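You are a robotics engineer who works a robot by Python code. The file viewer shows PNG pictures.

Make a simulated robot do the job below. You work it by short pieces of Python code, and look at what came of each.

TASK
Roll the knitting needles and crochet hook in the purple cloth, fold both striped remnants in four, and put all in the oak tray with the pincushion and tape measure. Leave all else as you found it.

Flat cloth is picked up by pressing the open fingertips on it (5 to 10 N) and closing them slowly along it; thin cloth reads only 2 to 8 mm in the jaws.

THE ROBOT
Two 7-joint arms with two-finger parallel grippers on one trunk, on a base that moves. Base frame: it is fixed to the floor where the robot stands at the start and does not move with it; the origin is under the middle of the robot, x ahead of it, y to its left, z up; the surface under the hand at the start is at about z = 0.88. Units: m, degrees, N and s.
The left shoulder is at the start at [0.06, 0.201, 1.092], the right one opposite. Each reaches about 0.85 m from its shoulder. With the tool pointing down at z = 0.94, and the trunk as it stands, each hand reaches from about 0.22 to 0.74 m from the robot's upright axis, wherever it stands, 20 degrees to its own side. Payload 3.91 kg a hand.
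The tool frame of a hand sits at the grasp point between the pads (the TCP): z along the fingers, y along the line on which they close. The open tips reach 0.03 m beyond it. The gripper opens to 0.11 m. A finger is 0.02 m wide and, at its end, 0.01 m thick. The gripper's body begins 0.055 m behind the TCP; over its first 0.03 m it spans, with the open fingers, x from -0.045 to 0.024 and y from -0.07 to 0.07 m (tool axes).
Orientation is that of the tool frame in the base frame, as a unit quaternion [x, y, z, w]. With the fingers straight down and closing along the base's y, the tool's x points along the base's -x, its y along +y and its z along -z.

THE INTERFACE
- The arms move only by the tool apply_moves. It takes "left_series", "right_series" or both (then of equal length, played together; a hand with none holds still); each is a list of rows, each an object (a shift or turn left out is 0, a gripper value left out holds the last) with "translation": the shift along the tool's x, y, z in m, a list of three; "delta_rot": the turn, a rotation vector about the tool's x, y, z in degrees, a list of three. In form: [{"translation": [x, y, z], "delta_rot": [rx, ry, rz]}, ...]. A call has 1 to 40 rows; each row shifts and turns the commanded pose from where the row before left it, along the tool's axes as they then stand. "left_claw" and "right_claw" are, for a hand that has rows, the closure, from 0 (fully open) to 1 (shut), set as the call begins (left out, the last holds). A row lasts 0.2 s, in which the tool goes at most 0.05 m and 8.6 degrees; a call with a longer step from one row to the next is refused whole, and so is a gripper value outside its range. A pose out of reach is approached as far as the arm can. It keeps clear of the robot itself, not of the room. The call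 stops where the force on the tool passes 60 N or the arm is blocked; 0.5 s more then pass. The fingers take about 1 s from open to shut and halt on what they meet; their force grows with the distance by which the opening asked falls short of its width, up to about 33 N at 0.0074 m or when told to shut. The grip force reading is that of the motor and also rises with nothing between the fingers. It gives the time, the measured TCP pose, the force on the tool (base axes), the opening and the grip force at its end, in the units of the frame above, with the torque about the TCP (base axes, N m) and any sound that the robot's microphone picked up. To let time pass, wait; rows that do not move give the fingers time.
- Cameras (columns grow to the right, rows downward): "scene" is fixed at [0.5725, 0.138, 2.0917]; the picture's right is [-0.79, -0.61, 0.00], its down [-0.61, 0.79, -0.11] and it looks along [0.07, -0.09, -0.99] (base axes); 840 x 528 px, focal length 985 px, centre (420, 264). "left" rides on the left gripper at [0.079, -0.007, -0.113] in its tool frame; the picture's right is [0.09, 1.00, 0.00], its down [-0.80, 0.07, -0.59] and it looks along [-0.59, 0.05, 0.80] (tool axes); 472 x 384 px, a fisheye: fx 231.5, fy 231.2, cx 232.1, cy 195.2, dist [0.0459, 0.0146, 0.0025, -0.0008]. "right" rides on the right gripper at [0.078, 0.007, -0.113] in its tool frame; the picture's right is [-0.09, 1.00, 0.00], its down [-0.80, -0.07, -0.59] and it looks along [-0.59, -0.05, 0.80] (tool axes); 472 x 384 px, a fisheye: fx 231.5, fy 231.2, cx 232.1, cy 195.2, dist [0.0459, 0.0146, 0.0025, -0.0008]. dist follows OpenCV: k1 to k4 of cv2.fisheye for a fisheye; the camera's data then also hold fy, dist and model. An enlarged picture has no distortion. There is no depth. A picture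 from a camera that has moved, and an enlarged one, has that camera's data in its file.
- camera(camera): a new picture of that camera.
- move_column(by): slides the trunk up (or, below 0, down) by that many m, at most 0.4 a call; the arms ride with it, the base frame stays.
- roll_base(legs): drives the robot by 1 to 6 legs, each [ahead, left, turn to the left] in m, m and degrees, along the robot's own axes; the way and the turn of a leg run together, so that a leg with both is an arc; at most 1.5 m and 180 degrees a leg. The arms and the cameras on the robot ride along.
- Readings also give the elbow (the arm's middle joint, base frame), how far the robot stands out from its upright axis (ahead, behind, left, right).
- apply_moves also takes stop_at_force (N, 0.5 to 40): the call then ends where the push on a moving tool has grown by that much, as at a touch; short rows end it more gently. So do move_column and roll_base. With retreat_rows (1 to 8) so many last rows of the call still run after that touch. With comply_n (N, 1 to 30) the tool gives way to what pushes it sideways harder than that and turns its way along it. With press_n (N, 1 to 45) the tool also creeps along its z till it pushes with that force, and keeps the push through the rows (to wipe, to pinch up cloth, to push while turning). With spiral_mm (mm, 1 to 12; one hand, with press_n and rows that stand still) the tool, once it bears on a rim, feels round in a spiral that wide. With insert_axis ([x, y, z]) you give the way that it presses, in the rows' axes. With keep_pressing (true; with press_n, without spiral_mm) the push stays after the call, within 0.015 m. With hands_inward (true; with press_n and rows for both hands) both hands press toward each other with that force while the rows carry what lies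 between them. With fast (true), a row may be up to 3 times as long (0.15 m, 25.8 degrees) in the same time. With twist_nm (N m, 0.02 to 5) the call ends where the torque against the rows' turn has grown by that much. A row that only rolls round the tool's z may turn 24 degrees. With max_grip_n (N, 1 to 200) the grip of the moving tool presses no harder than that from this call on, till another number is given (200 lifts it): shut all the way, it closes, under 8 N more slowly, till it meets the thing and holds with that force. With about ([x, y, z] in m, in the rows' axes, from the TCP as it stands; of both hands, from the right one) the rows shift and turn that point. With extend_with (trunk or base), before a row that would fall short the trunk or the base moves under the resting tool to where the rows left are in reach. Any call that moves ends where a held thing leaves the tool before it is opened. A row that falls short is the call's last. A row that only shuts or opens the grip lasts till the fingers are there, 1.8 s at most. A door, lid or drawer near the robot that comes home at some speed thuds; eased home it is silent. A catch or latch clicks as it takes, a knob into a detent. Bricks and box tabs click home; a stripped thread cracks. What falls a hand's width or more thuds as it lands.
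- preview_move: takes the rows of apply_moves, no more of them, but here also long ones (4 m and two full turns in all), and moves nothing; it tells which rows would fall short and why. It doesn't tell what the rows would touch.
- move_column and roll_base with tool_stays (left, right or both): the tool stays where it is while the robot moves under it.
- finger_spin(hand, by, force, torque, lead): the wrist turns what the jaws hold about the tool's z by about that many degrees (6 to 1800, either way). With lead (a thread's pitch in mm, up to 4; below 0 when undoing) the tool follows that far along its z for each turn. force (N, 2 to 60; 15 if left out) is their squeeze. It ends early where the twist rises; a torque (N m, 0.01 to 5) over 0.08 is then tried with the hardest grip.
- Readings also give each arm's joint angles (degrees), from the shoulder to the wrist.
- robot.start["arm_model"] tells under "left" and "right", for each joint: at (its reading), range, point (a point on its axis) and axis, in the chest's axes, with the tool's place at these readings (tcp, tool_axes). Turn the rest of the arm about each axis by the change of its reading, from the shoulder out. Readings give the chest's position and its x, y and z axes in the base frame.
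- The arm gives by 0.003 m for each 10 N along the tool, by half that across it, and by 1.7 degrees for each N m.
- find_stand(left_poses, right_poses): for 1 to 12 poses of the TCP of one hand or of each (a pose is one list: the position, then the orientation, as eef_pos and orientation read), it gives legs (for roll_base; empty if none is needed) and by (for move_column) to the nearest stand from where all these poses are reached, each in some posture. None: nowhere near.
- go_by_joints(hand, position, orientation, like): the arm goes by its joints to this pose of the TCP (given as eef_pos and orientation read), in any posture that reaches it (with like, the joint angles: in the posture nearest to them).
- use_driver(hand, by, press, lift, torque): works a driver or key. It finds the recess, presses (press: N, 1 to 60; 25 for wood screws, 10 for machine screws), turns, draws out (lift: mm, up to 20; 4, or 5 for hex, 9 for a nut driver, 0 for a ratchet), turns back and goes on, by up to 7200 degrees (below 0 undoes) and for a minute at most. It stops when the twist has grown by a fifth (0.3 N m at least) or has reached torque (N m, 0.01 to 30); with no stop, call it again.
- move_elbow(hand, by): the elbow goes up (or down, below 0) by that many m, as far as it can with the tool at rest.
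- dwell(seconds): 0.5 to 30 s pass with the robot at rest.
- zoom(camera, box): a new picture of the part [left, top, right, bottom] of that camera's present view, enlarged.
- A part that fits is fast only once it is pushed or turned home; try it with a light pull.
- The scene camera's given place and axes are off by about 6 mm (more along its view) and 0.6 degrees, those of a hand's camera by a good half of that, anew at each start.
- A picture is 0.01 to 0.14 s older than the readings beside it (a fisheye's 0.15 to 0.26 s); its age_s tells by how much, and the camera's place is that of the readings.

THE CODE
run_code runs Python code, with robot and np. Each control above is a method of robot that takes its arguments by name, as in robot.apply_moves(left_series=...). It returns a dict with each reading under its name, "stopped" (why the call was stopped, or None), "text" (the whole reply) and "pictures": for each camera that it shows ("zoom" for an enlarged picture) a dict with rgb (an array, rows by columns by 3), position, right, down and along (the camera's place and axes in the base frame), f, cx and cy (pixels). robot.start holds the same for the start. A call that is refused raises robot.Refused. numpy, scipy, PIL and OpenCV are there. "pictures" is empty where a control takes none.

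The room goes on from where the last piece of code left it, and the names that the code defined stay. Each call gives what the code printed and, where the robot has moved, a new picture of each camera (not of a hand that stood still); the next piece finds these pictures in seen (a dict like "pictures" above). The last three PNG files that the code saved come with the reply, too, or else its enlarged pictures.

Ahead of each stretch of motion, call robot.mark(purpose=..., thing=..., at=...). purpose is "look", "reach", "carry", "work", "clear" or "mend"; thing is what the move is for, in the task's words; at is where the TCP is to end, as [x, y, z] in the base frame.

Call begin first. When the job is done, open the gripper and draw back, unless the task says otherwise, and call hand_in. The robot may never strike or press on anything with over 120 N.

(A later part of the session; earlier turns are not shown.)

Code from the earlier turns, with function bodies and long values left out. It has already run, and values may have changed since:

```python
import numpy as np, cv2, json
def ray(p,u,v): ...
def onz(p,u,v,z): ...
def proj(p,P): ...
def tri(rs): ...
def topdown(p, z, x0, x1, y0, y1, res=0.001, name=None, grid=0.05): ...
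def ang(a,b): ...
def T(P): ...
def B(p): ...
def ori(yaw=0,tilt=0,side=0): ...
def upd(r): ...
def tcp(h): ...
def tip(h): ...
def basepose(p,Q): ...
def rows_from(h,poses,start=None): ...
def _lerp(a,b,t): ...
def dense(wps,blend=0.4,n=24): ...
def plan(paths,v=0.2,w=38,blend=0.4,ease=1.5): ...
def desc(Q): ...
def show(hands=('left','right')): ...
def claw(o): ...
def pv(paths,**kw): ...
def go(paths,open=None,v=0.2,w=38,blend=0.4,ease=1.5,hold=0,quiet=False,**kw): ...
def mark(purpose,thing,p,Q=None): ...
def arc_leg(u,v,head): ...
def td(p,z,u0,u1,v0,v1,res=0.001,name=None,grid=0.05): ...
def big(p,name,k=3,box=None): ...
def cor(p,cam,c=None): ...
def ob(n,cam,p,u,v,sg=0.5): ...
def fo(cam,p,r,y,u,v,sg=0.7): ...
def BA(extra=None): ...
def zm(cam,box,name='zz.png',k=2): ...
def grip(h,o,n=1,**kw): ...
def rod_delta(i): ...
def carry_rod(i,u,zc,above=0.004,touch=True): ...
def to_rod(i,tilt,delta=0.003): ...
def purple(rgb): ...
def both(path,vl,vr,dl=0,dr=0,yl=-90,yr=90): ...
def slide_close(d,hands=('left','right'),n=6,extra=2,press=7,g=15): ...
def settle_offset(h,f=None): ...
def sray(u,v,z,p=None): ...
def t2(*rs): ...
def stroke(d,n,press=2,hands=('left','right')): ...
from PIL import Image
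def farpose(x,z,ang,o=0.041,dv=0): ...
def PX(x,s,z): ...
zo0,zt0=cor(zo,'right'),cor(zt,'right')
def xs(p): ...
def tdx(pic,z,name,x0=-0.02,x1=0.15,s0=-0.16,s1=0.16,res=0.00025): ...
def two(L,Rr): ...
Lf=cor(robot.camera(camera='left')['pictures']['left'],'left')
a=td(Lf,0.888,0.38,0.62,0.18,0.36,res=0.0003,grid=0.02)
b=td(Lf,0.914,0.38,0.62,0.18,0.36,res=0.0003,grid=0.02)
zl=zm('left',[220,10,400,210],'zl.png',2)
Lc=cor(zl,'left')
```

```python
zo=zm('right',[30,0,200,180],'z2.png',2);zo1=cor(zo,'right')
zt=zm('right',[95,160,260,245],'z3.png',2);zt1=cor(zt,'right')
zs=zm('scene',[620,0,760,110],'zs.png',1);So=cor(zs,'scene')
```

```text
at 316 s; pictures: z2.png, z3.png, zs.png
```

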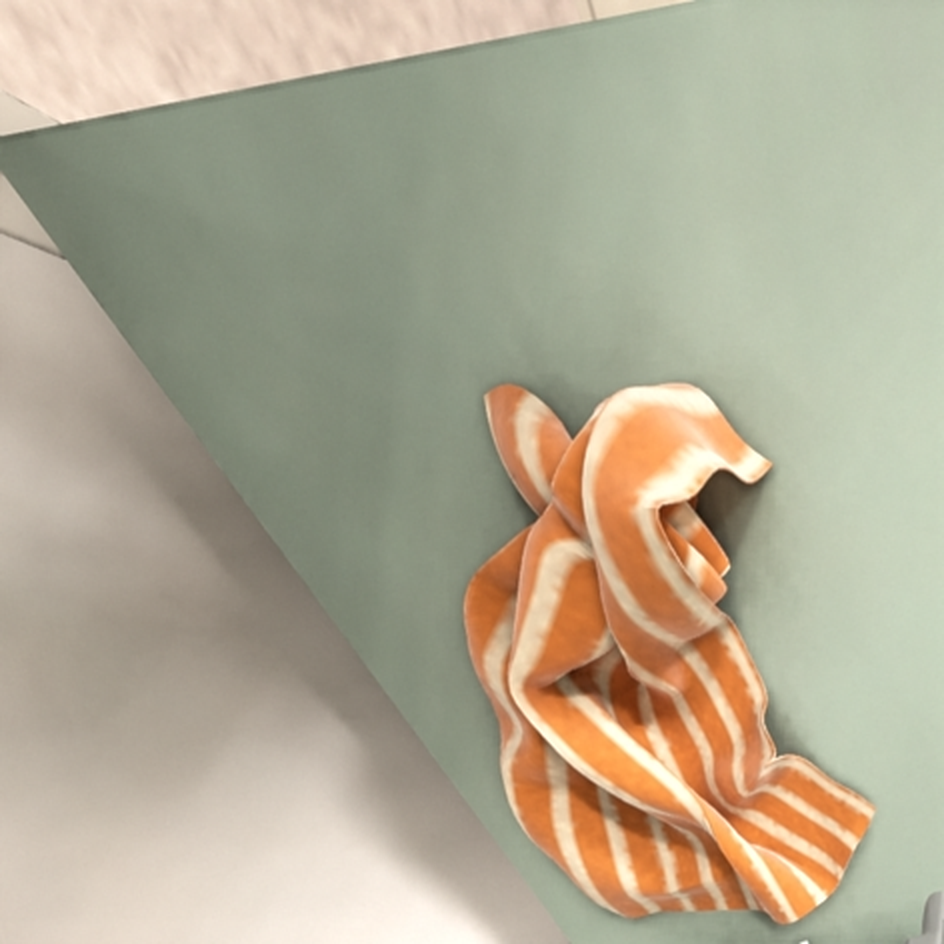

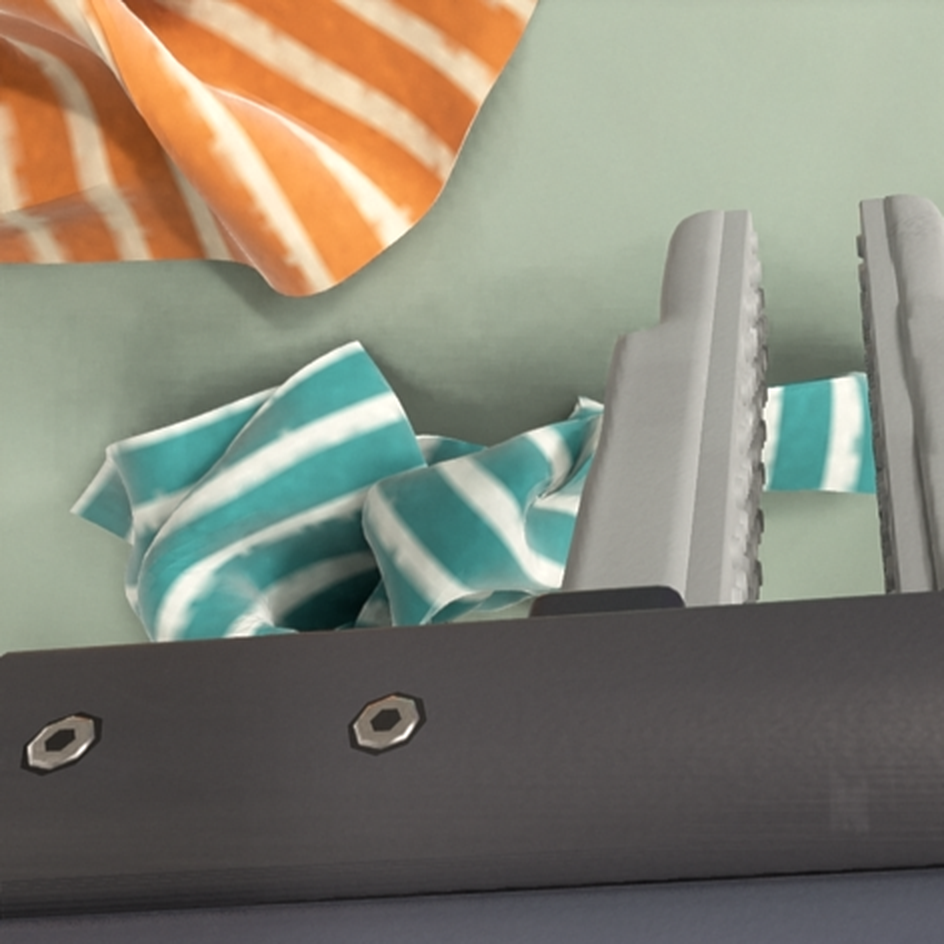

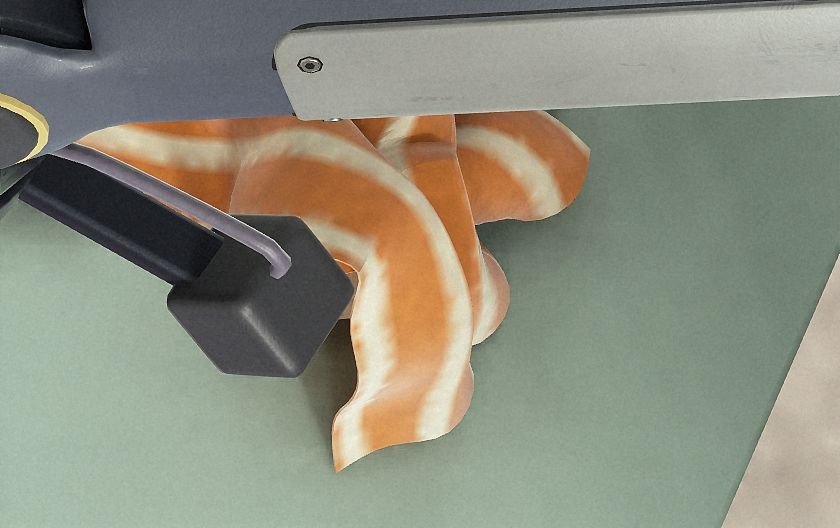

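```python
print('C1',t2(ray(zo0,892/2,667/2),ray(zo1,875/2,812/2)),T(onz(zo1,875/2,812/2,0.881)))
print('C2',t2(ray(zo1,772/2,465/2),ray(So,337,472)),t2(ray(zo0,766/2,65/2),ray(So,337,472)),t2(ray(zo0,766/2,65/2),ray(zo1,772/2,465/2)))
print('C2b',t2(ray(zo1,750/2,483/2),ray(zo0,738/2,94/2)))
print('K',t2(ray(zo1,660/2,505/2),ray(zo0,622/2,107/2)),t2(ray(zo1,660/2,505/2),ray(So,357,272)))
print('C3?',t2(ray(zo1,484/2,397/2),ray(So,590,150)))
td(zo1,0.885,0.38,0.72,-0.70,-0.36,res=0.00035,grid=0.02,name='m.png');
td(zo0,0.885,0.38,0.72,-0.70,-0.36,res=0.00035,grid=0.02,name='m0.png');
td(So,0.885,0.38,0.56,-0.58,-0.38,res=0.00025,grid=0.02,name='ms.png');
print(T(zo0['position']),T(zo1['position']))
```

```text
C1 (array([ 0.5977, -0.418 ,  0.8964]), [0.0009, 0.0009]) [ 0.603  -0.4212  0.881 ]
C2 (array([ 0.4539, -0.4335,  0.879 ]), [0.0002, 0.0002]) (array([ 0.4541, -0.4325,  0.8817]), [0.0003, 0.0003]) (array([ 0.4547, -0.4323,  0.884 ]), [0.0002, 0.0002])
C2b (array([ 0.4626, -0.4384,  0.9001]), [0.0001, 0.0001])
K (array([ 0.475 , -0.4553,  0.9493]), [0.0, 0.0]) (array([ 0.479 , -0.4479,  0.9674]), [0.0011, 0.0011])
C3? (array([ 0.4298, -0.5348,  0.8922]), [0.0002, 0.0002])
[ 0.5365 -0.3952  1.1885] [ 0.5177 -0.3536  1.1689]
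at 316 s; pictures: m.png, m0.png, ms.png
```

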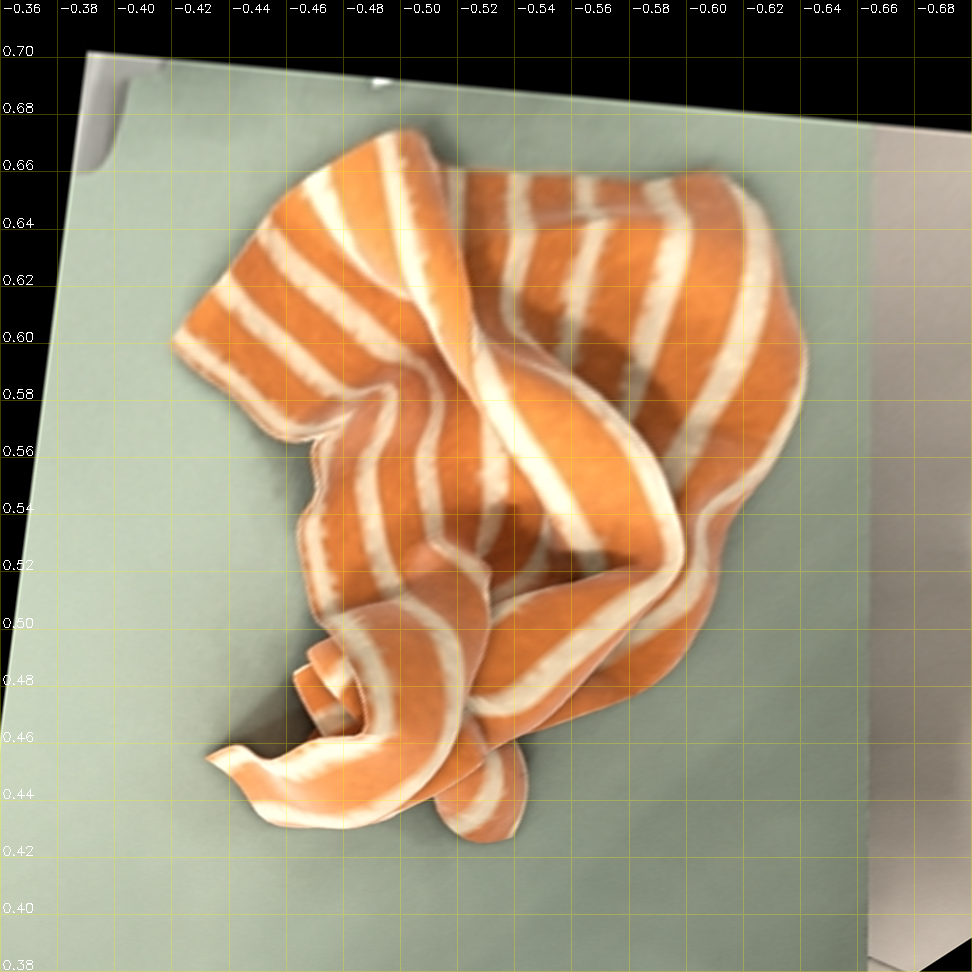

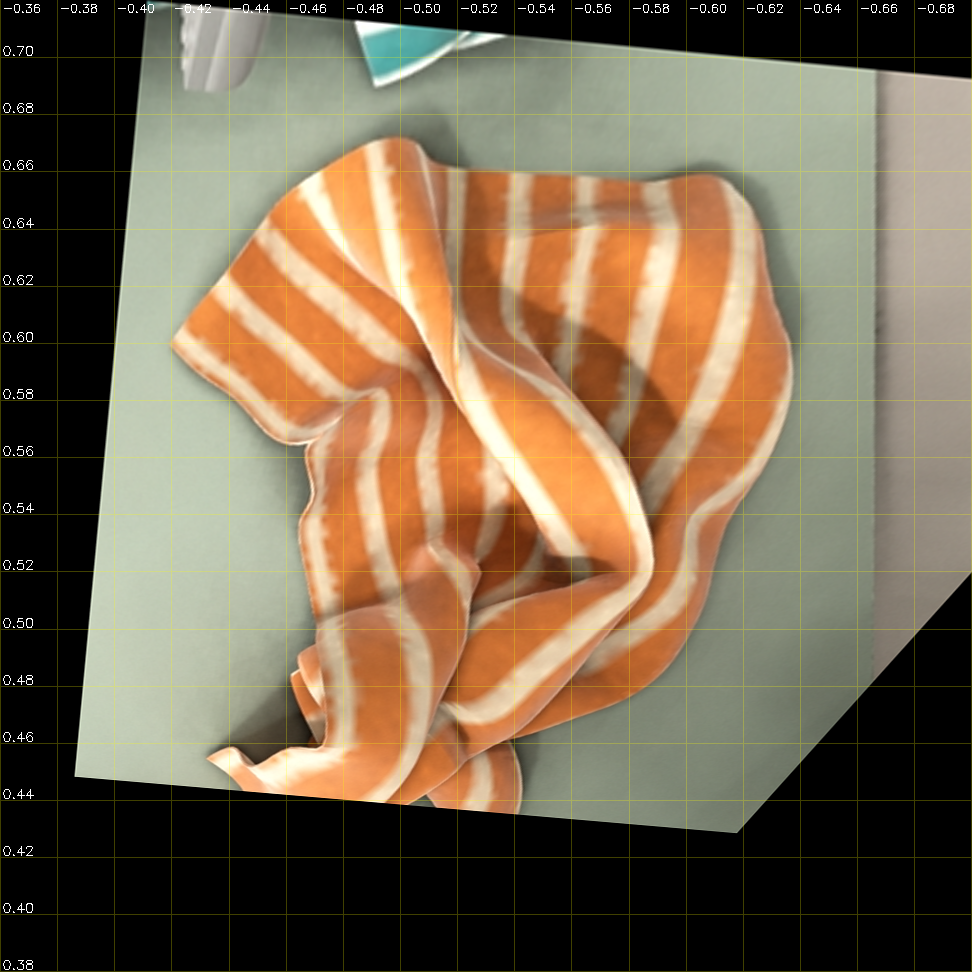

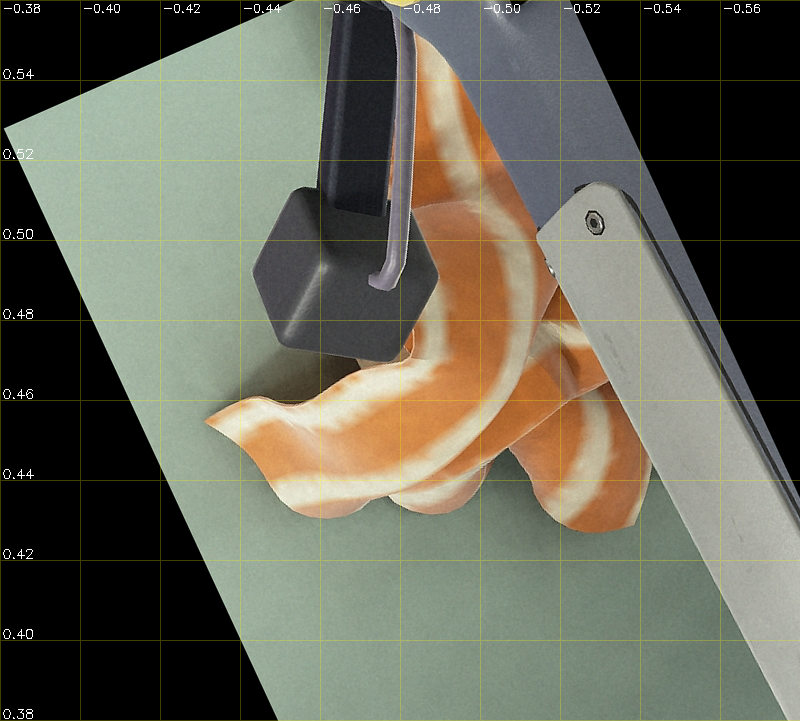

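```python
QL=ori(-178);QR=ori(60)
c=np.array([0.604,-0.440])
pL=[([0.60,0.0,1.04],ori(-60)),([0.60,-0.25,1.02],ori(-140)),([c[0],c[1]+0.02,0.95],QL),([c[0],c[1],0.91],QL)]
pR=[([0.52,-0.45,1.06],ori(30)),([0.42,-0.53,1.08],QR),([0.41,-0.54,1.08],QR),([0.41,-0.54,1.08],QR)]
pv({'left':pL,'right':pR},v=0.22,w=40)
```

```text
rows 25 every row is in reach
at 316 s; pictures: scene
```

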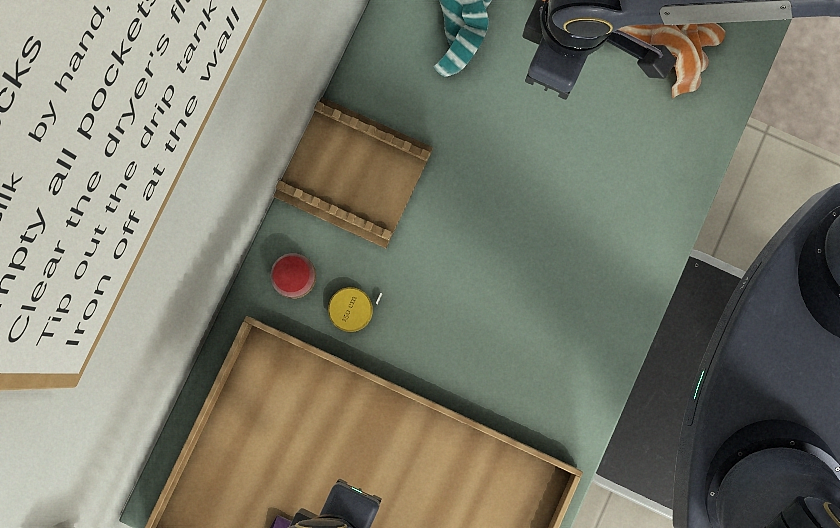

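```python
pR=[([0.52,-0.44,1.06],ori(30)),([0.43,-0.49,1.07],QR),([0.42,-0.50,1.07],QR),([0.42,-0.50,1.07],QR)]
mark('reach','orange striped remnant',[c[0],c[1],0.882],QL)
go({'left':pL,'right':pR},open={'left':0.032,'right':0.03},v=0.22,w=40,max_grip_n=30)
zl=zm('left',[140,60,330,220],'zl.png',2);Lc=cor(zl,'left')
td(Lc,0.882,0.54,0.68,-0.52,-0.38,res=0.0002,grid=0.01,name='m.png');
```

```text
left tip [ 0.6012 -0.4393  0.9078] z[ 0.002  0.004 -1.   ] x[0.999 0.033 0.002] open 0.0323 grip 0.0 F [-0.1  0.  -0.2] elb [ 0.41 -0.2   1.19] j [-44.7, 87.9, 6.2, 25.2, -20.5, 82.3, -126.8]
right tip [ 0.4204 -0.5017  1.0699] z[ 0.002  0.005 -1.   ] x[-0.504 -0.864 -0.006] open 0.0298 grip 0.1 F [-0.  -0.2  0.1] elb [ 0.12 -0.49  1.41] j [6.2, -7.0, -2.4, 114.6, -21.1, 70.4, -61.6]
t 322.6 stopped: None
at 323 s; pictures: scene, right, left, zl.png, m.png
```

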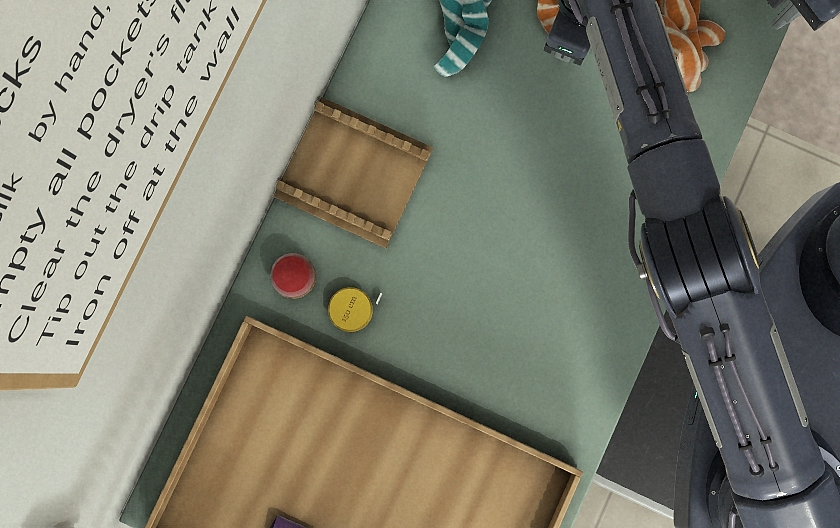

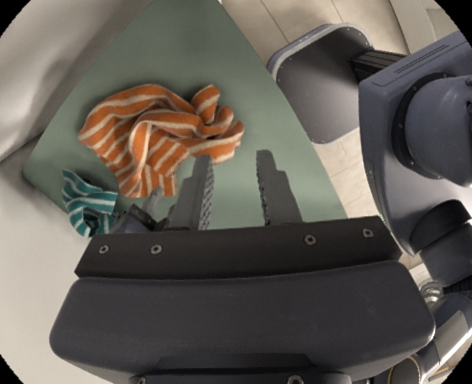

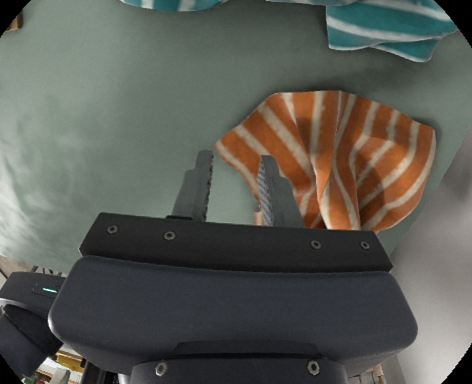

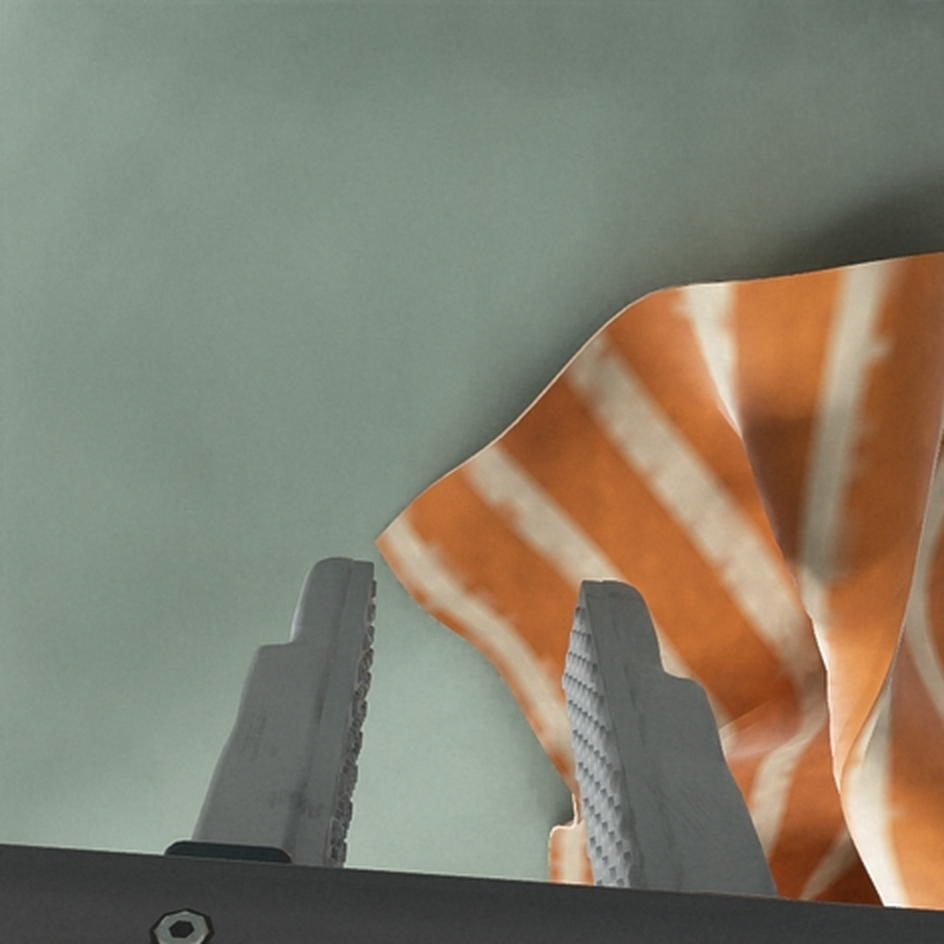

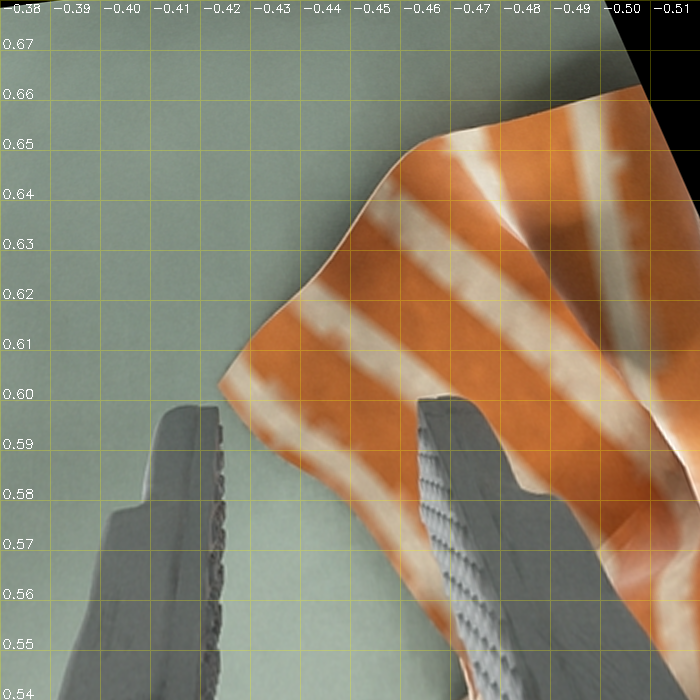

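```python
go({'left':[([0.604,-0.441,0.8825],QL)]},v=0.06)
slide_close([0,0,0],hands=('left',),n=5,extra=2)
zl=zm('left',[140,60,330,220],'zl0.png',2)
pL=[([0.604,-0.435,0.92],QL),([0.60,-0.36,0.99],ori(-150)),([0.57,-0.24,1.02],ori(-110,0,-15))]
mark('work','orange striped remnant',pL[-1][0],pL[-1][1])
go({'left':pL},v=0.15)
zr=zm('right',[100,20,380,240],'zr.png',2);Rc=cor(zr,'right')
zs=zm('scene',[480,0,780,260],'zs.png',1);Sx=cor(zs,'scene')
```

```text
left tip [ 0.6042 -0.4414  0.8826] z[ 0.003  0.006 -1.   ] x[0.999 0.033 0.003] open 0.0323 grip 0.0 F [-0.1  0.2 -0.2] elb [ 0.41 -0.2   1.17] j [-44.2, 91.0, 6.0, 23.4, -20.7, 80.9, -127.2]
t 323.6 stopped: None
left tip [ 0.6045 -0.4416  0.881 ] z[ 0.002 -0.    -1.   ] x[0.999 0.035 0.002] open 0.0000 grip 25.7 F [0.3 0.1 7.1] elb [ 0.41 -0.2   1.17] j [-44.0, 91.1, 6.1, 23.5, -20.6, 80.5, -127.2]
t 327.0 stopped: None
left tip [ 0.5697 -0.2389  1.0167] z[-0.002 -0.257 -0.967] x[ 0.341  0.908 -0.242] open 0.0000 grip 25.8 F [ 0.1 -0.   0. ] elb [0.35 0.   1.38] j [-31.2, 40.0, -0.8, 86.2, -4.6, 56.5, -76.8]
t 329.8 stopped: None
at 330 s; pictures: scene, left, zl0.png, zr.png, zs.png
```

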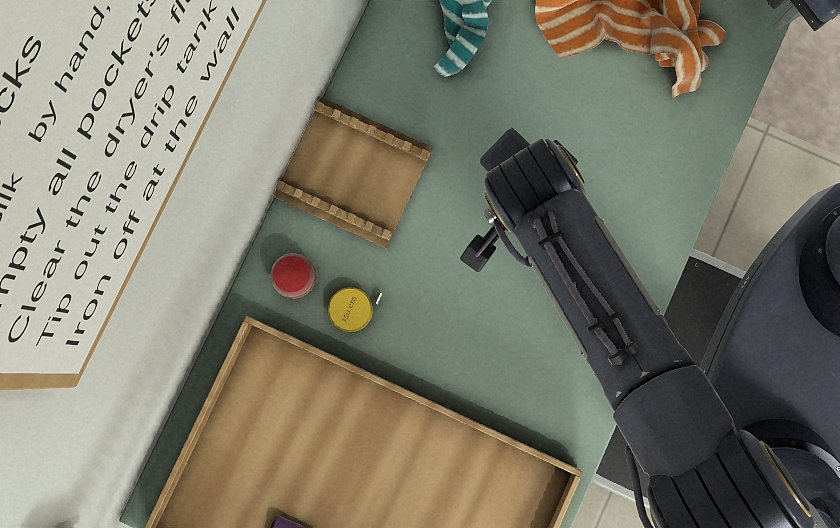

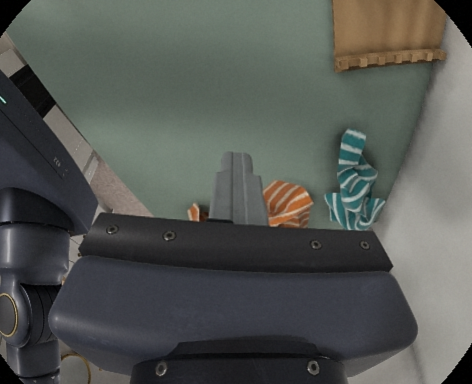

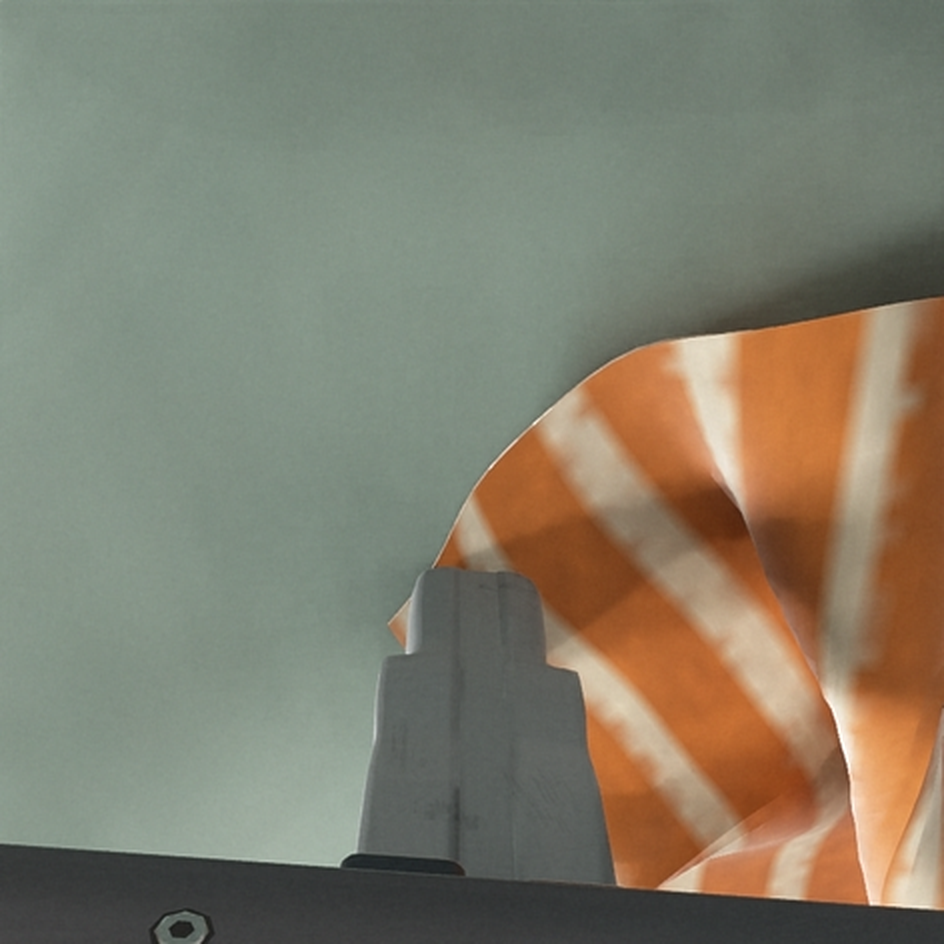

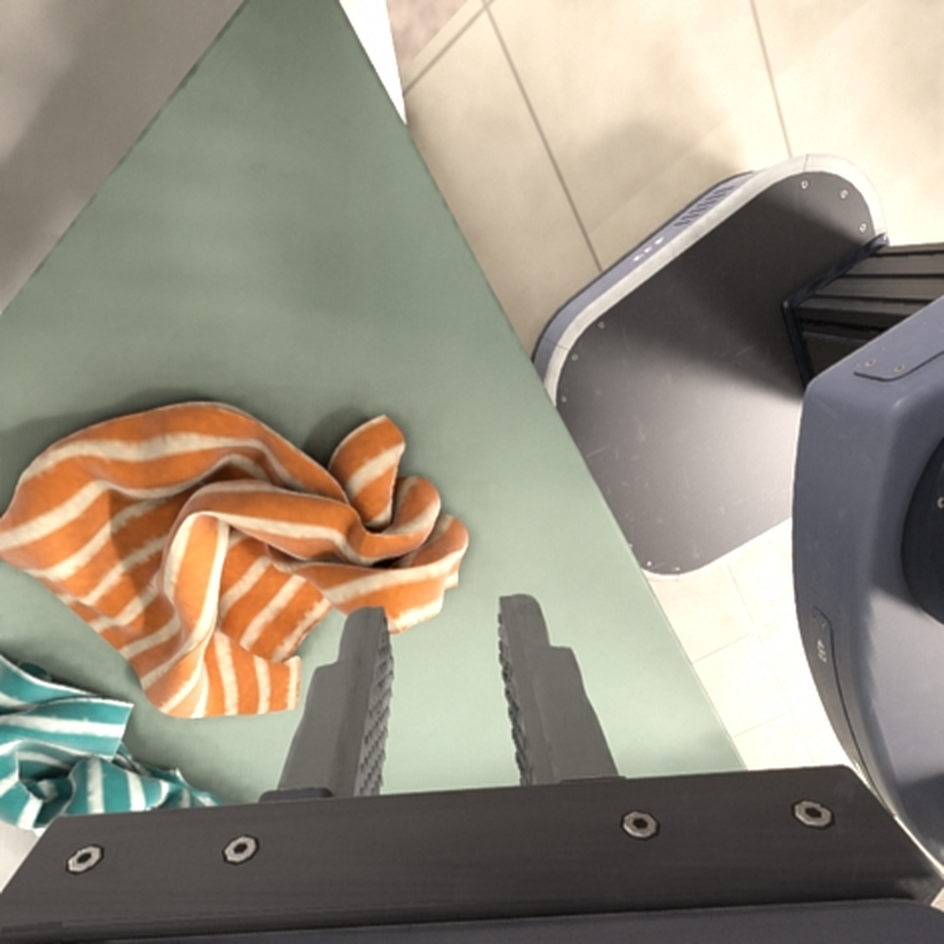

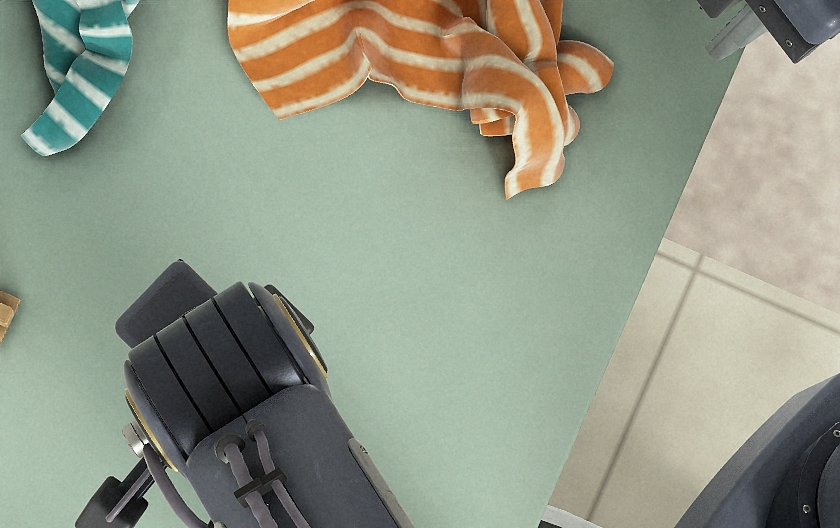

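```python
print(t2(ray(Sx,279,119),ray(Rc,298/2,710/2)),T(onz(Sx,279,119,0.881)),T(onz(Sx,240,62,0.881)),T(onz(Sx,345,97,0.881)))
C1=T(onz(Sx,279,119,0.881))
b=np.array([0.06,-1.0,0]);b/=np.linalg.norm(b)
c=C1+0.028*b
QL=ori(-176.5)
pL=[([0.59,-0.35,0.98],ori(-150)),([c[0],c[1]+0.005,0.925],QL),([c[0],c[1],0.905],QL)]
mark('mend','orange striped remnant',[c[0],c[1],0.882],QL)
go({'left':pL},open={'left':0.030},v=0.18,max_grip_n=30)
zl=zm('left',[140,60,330,220],'zl.png',2);Lc=cor(zl,'left')
td(Lc,0.882,0.54,0.68,-0.52,-0.38,res=0.0002,grid=0.01,name='m.png');print(c)
```

```text
(array([ 0.6018, -0.4201,  0.8809]), [0.0006, 0.0006]) [ 0.6022 -0.4205  0.881 ] [ 0.639  -0.4436  0.881 ] [ 0.5708 -0.4504  0.881 ]
left tip [ 0.6039 -0.4497  0.9055] z[-0.002 -0.002 -1.   ] x[ 0.998  0.057 -0.002] open 0.0300 grip 0.0 F [ 0.   0.1 -0.3] elb [ 0.4  -0.21  1.16] j [-45.2, 92.3, 7.7, 16.8, -21.4, 86.0, -126.5]
t 332.4 stopped: None
[ 0.6039 -0.4484  0.881 ]
at 332 s; pictures: scene, left, zl.png, m.png
```

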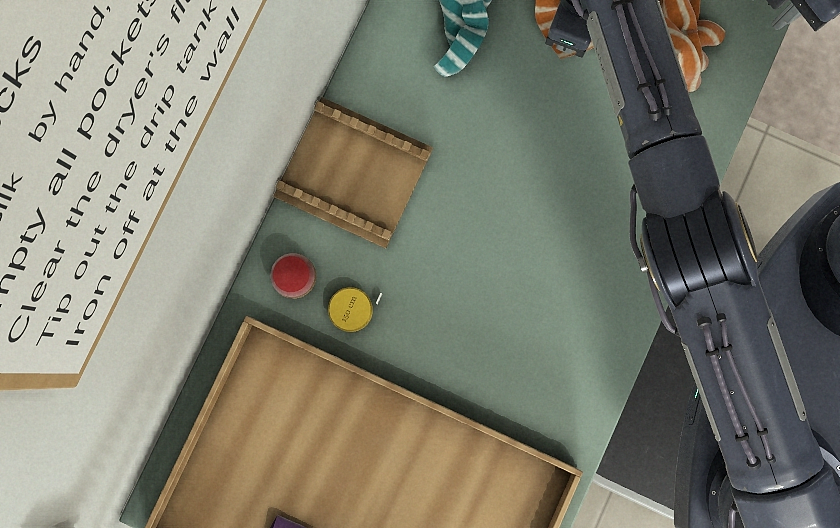

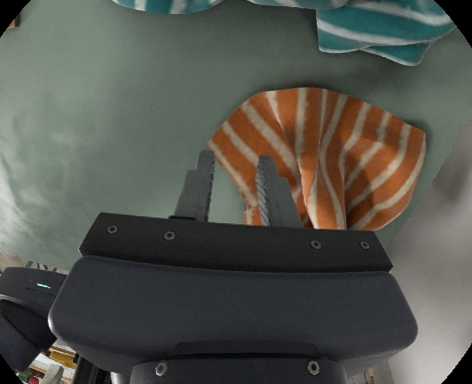

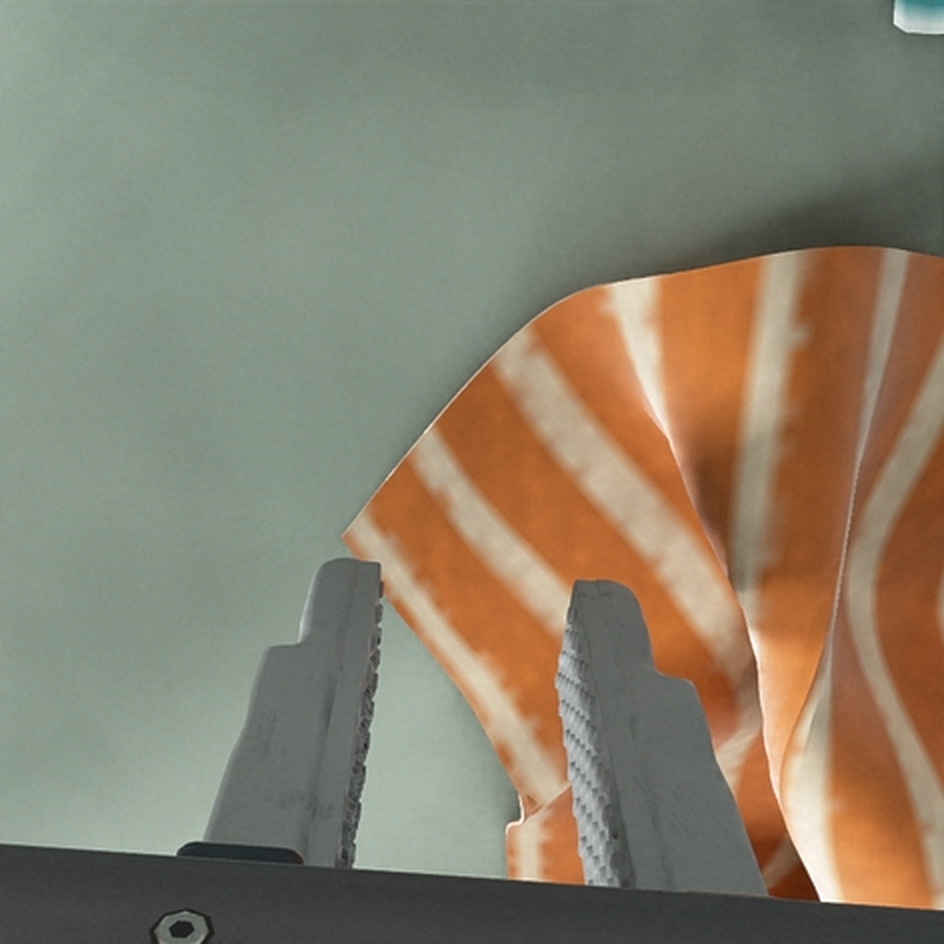

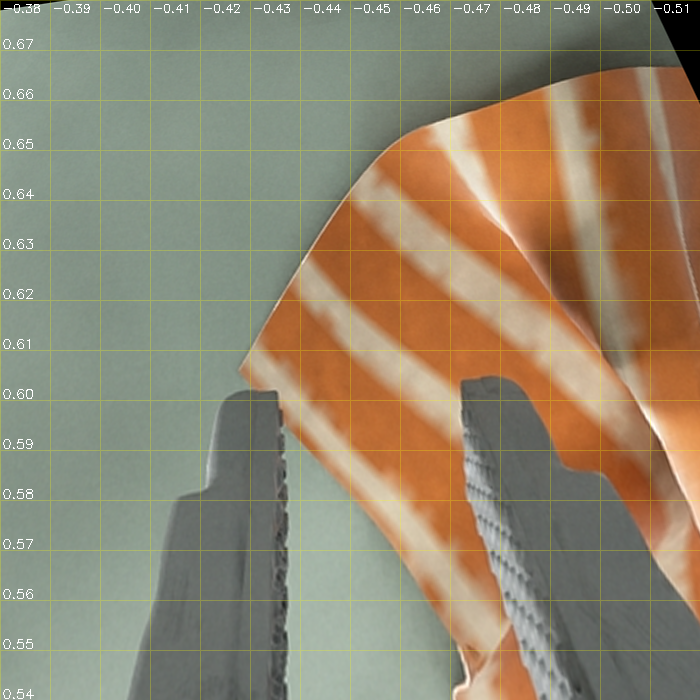

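```python
zl=zm('left',[140,60,330,220],'zl.png',2);Lc=cor(zl,'left');print(zl.get('age_s'))
td(Lc,0.882,0.54,0.68,-0.52,-0.38,res=0.0002,grid=0.01,name='m.png');print(T(Lc['position']))
```

```text
0.219
[ 0.6845 -0.4371  1.0505]
at 332 s; pictures: zl.png, m.png
```

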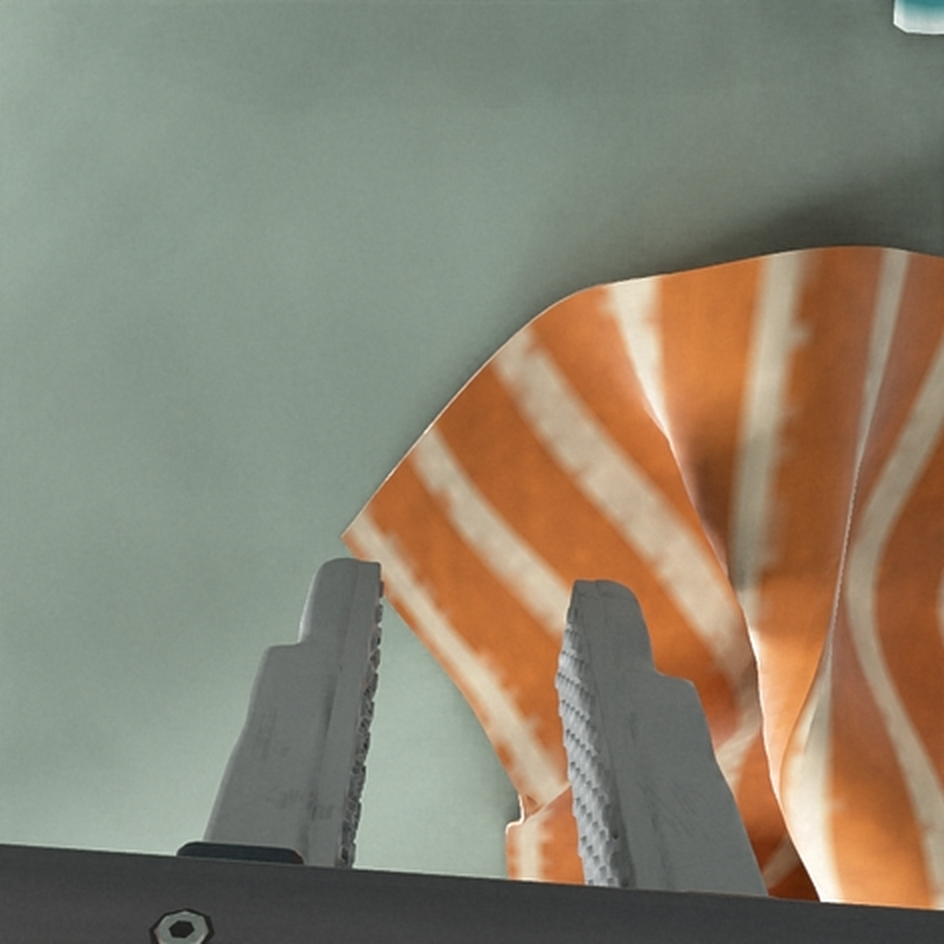

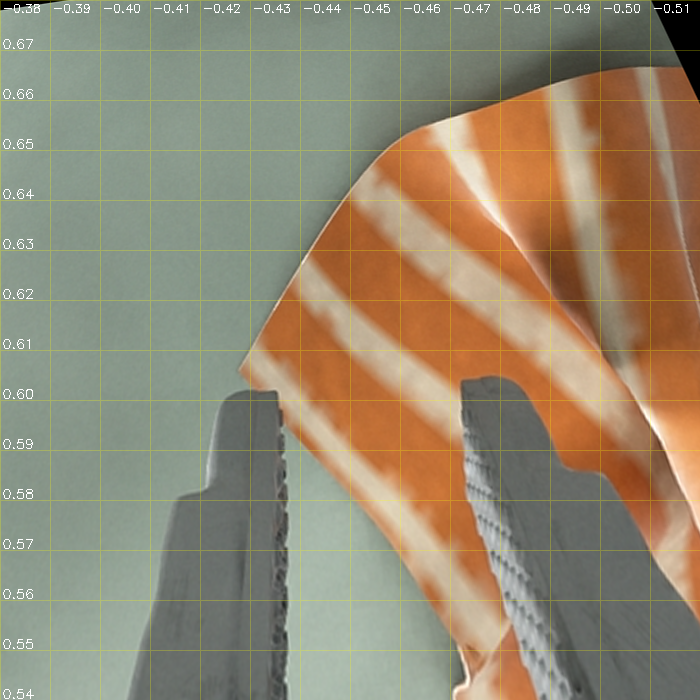

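```python
go({'left':[([0.604,-0.450,0.8825],QL)]},v=0.06)
r=slide_close([0,0,0],hands=('left',),n=5,extra=2)
zl=zm('left',[140,60,330,220],'zl0.png',2)
if r['left_opening']>0.001:
    pL=[([0.604,-0.443,0.92],QL),([0.60,-0.36,0.99],ori(-150)),([0.57,-0.24,1.02],ori(-110,0,-15))]
    mark('work','orange striped remnant',pL[-1][0],pL[-1][1])
    go({'left':pL},v=0.15,hold=1)
zr=zm('right',[100,20,380,240],'zr.png',2);Rc=cor(zr,'right')
zs=zm('scene',[480,0,780,260],'zs.png',1);Sx=cor(zs,'scene')
```

```text
left tip [ 0.6039 -0.4494  0.8819] z[-0.    -0.004 -1.   ] x[ 0.998  0.061 -0.001] open 0.0300 grip 0.1 F [ 0.   0.1 -0.2] elb [ 0.41 -0.21  1.16] j [-44.5, 93.4, 7.5, 18.9, -21.5, 82.8, -125.9]
t 333.4 stopped: None
left tip [ 0.6044 -0.4497  0.881 ] z[ 0.004 -0.002 -1.   ] x[0.998 0.063 0.004] open 0.0000 grip 19.1 F [0.3 0.2 7.1] elb [ 0.41 -0.21  1.16] j [-44.5, 93.7, 7.4, 18.5, -21.6, 82.7, -125.8]
t 336.6 stopped: None
at 337 s; pictures: scene, left, zl0.png, zr.png, zs.png
```

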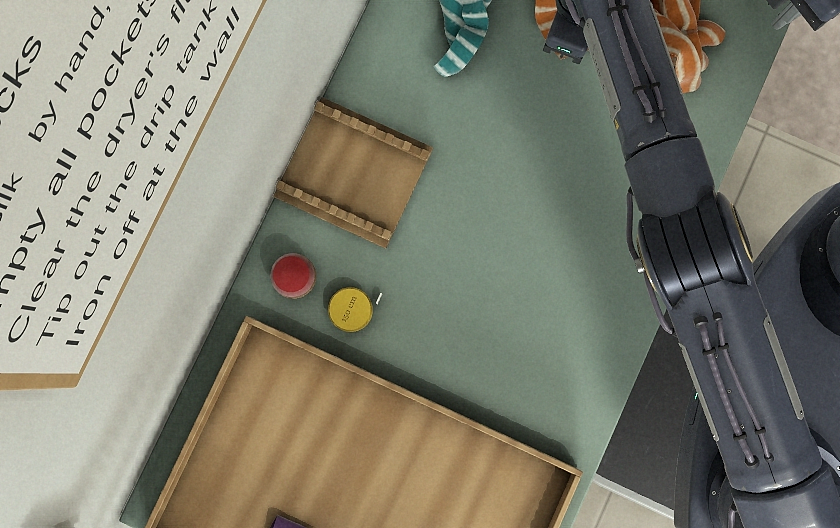

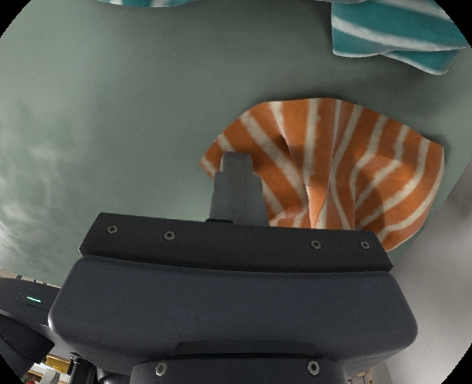

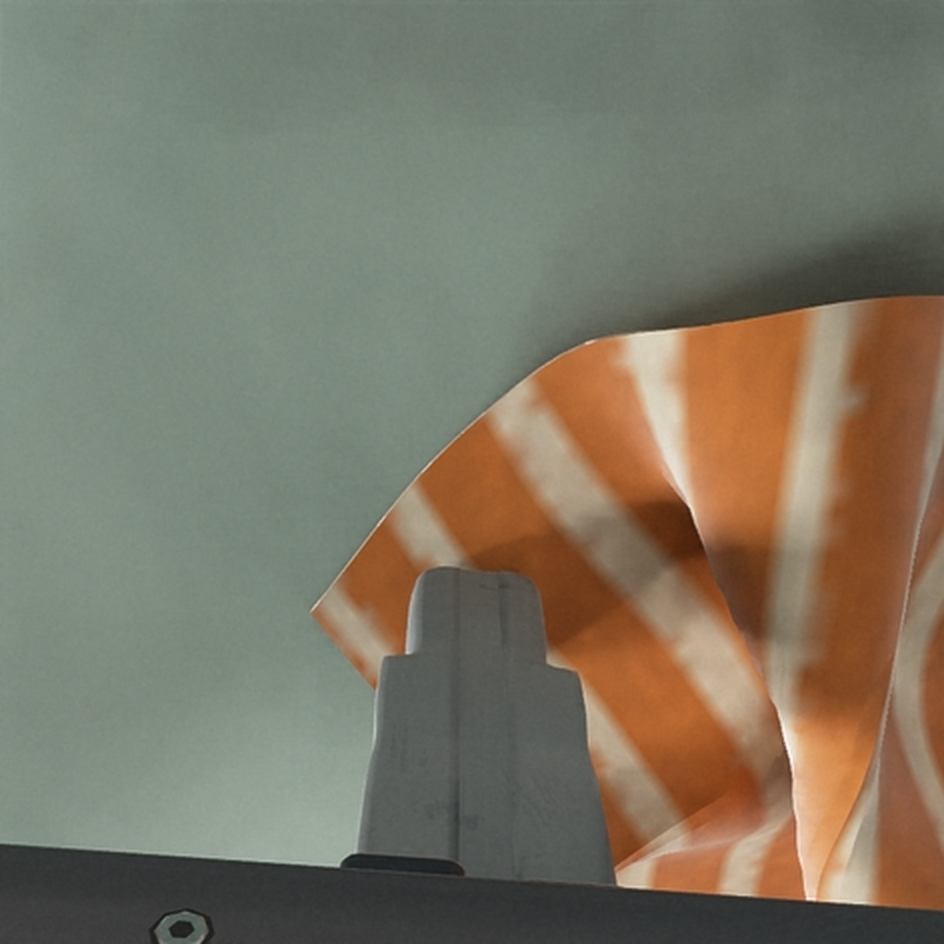

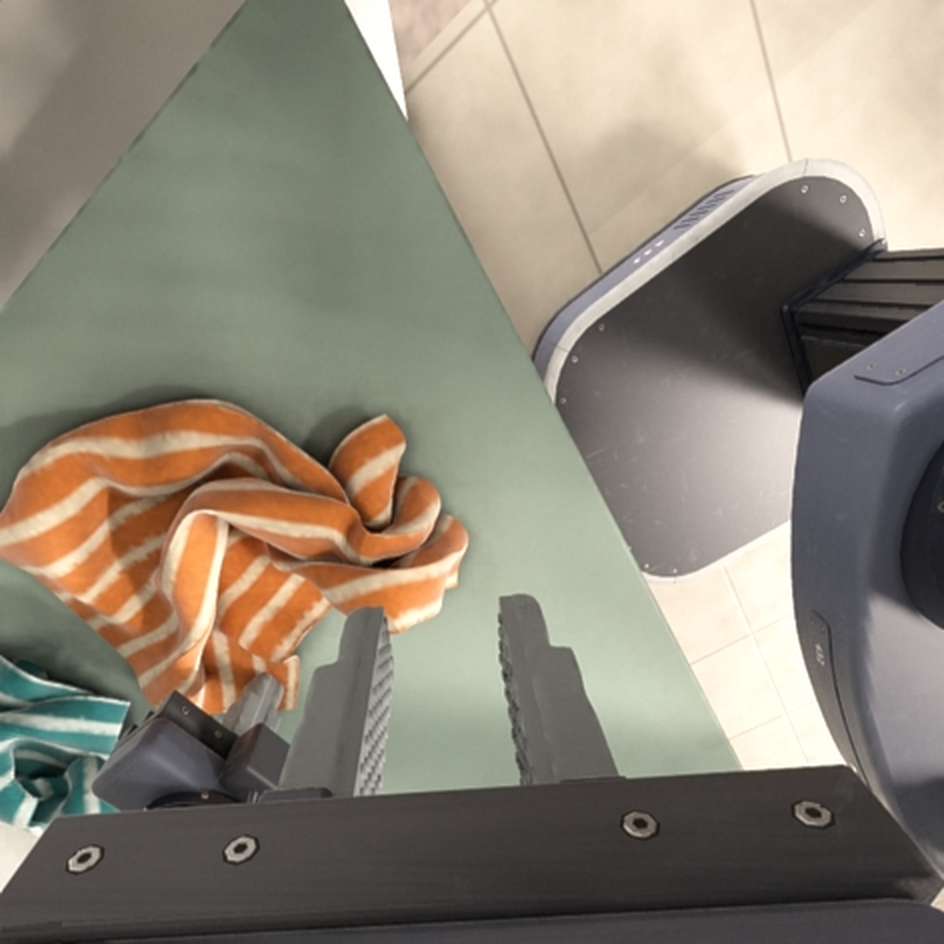

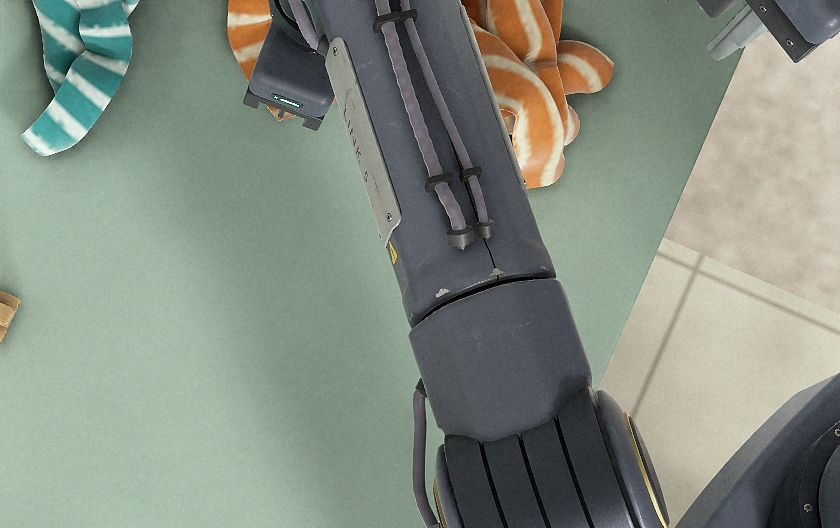

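```python
def press(hands,f=7,n=2):
    a={h+'_series':[dict(translation=[0,0,0])]*n for h in hands}
    r=upd(robot.apply_moves(**a,press_n=f));show(hands);return r
go({'left':[([0.604,-0.449,0.8865],QL)]},open={'left':0.030},v=0.02,max_grip_n=30)
press(['left'])
r=slide_close([0,0,0],hands=('left',),n=5,extra=2)
zl=zm('left',[140,60,330,220],'zl0.png',2)
if r['left_opening']>0.001:
    pL=[([0.604,-0.443,0.92],QL),([0.60,-0.36,0.99],ori(-150)),([0.57,-0.24,1.02],ori(-110,0,-15))]
    mark('work','orange striped remnant',pL[-1][0],pL[-1][1])
    go({'left':pL},v=0.15,hold=1)
zr=zm('right',[100,20,380,240],'zr.png',2);Rc=cor(zr,'right')
zs=zm('scene',[480,0,780,260],'zs.png',1);Sx=cor(zs,'scene')
```

```text
left tip [ 0.6041 -0.4493  0.8829] z[ 0.004 -0.002 -1.   ] x[0.998 0.063 0.004] open 0.0300 grip 0.1 F [ 0.2 -0.  -0.3] elb [ 0.41 -0.21  1.16] j [-44.5, 93.1, 7.3, 19.3, -21.6, 82.6, -125.7]
t 337.9 stopped: None
left tip [ 0.6035 -0.4489  0.8811] z[ 0.004 -0.002 -1.   ] x[0.998 0.063 0.004] open 0.0299 grip 0.0 F [-0.9 -0.8  6.7] elb [ 0.41 -0.21  1.16] j [-44.5, 93.1, 7.3, 19.8, -21.6, 82.1, -125.6]
t 338.5 stopped: None
left tip [ 0.6041 -0.4491  0.881 ] z[ 0.002  0.004 -1.   ] x[0.998 0.057 0.003] open 0.0020 grip 19.7 F [ 0.8 -0.3  7.3] elb [ 0.4  -0.21  1.15] j [-44.7, 94.1, 7.3, 17.7, -21.6, 83.5, -126.2]
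t 341.8 stopped: None
left tip [ 0.5691 -0.2404  1.0157] z[-0.002 -0.264 -0.965] x[ 0.339  0.907 -0.249] open 0.0020 grip 18.8 F [-0.1  0.  -0.2] elb [0.35 0.01 1.37] j [-30.0, 40.1, 1.0, 86.5, -5.6, 56.0, -75.8]
t 345.2 stopped: None
at 345 s; pictures: scene, left, zl0.png, zr.png, zs.png
```

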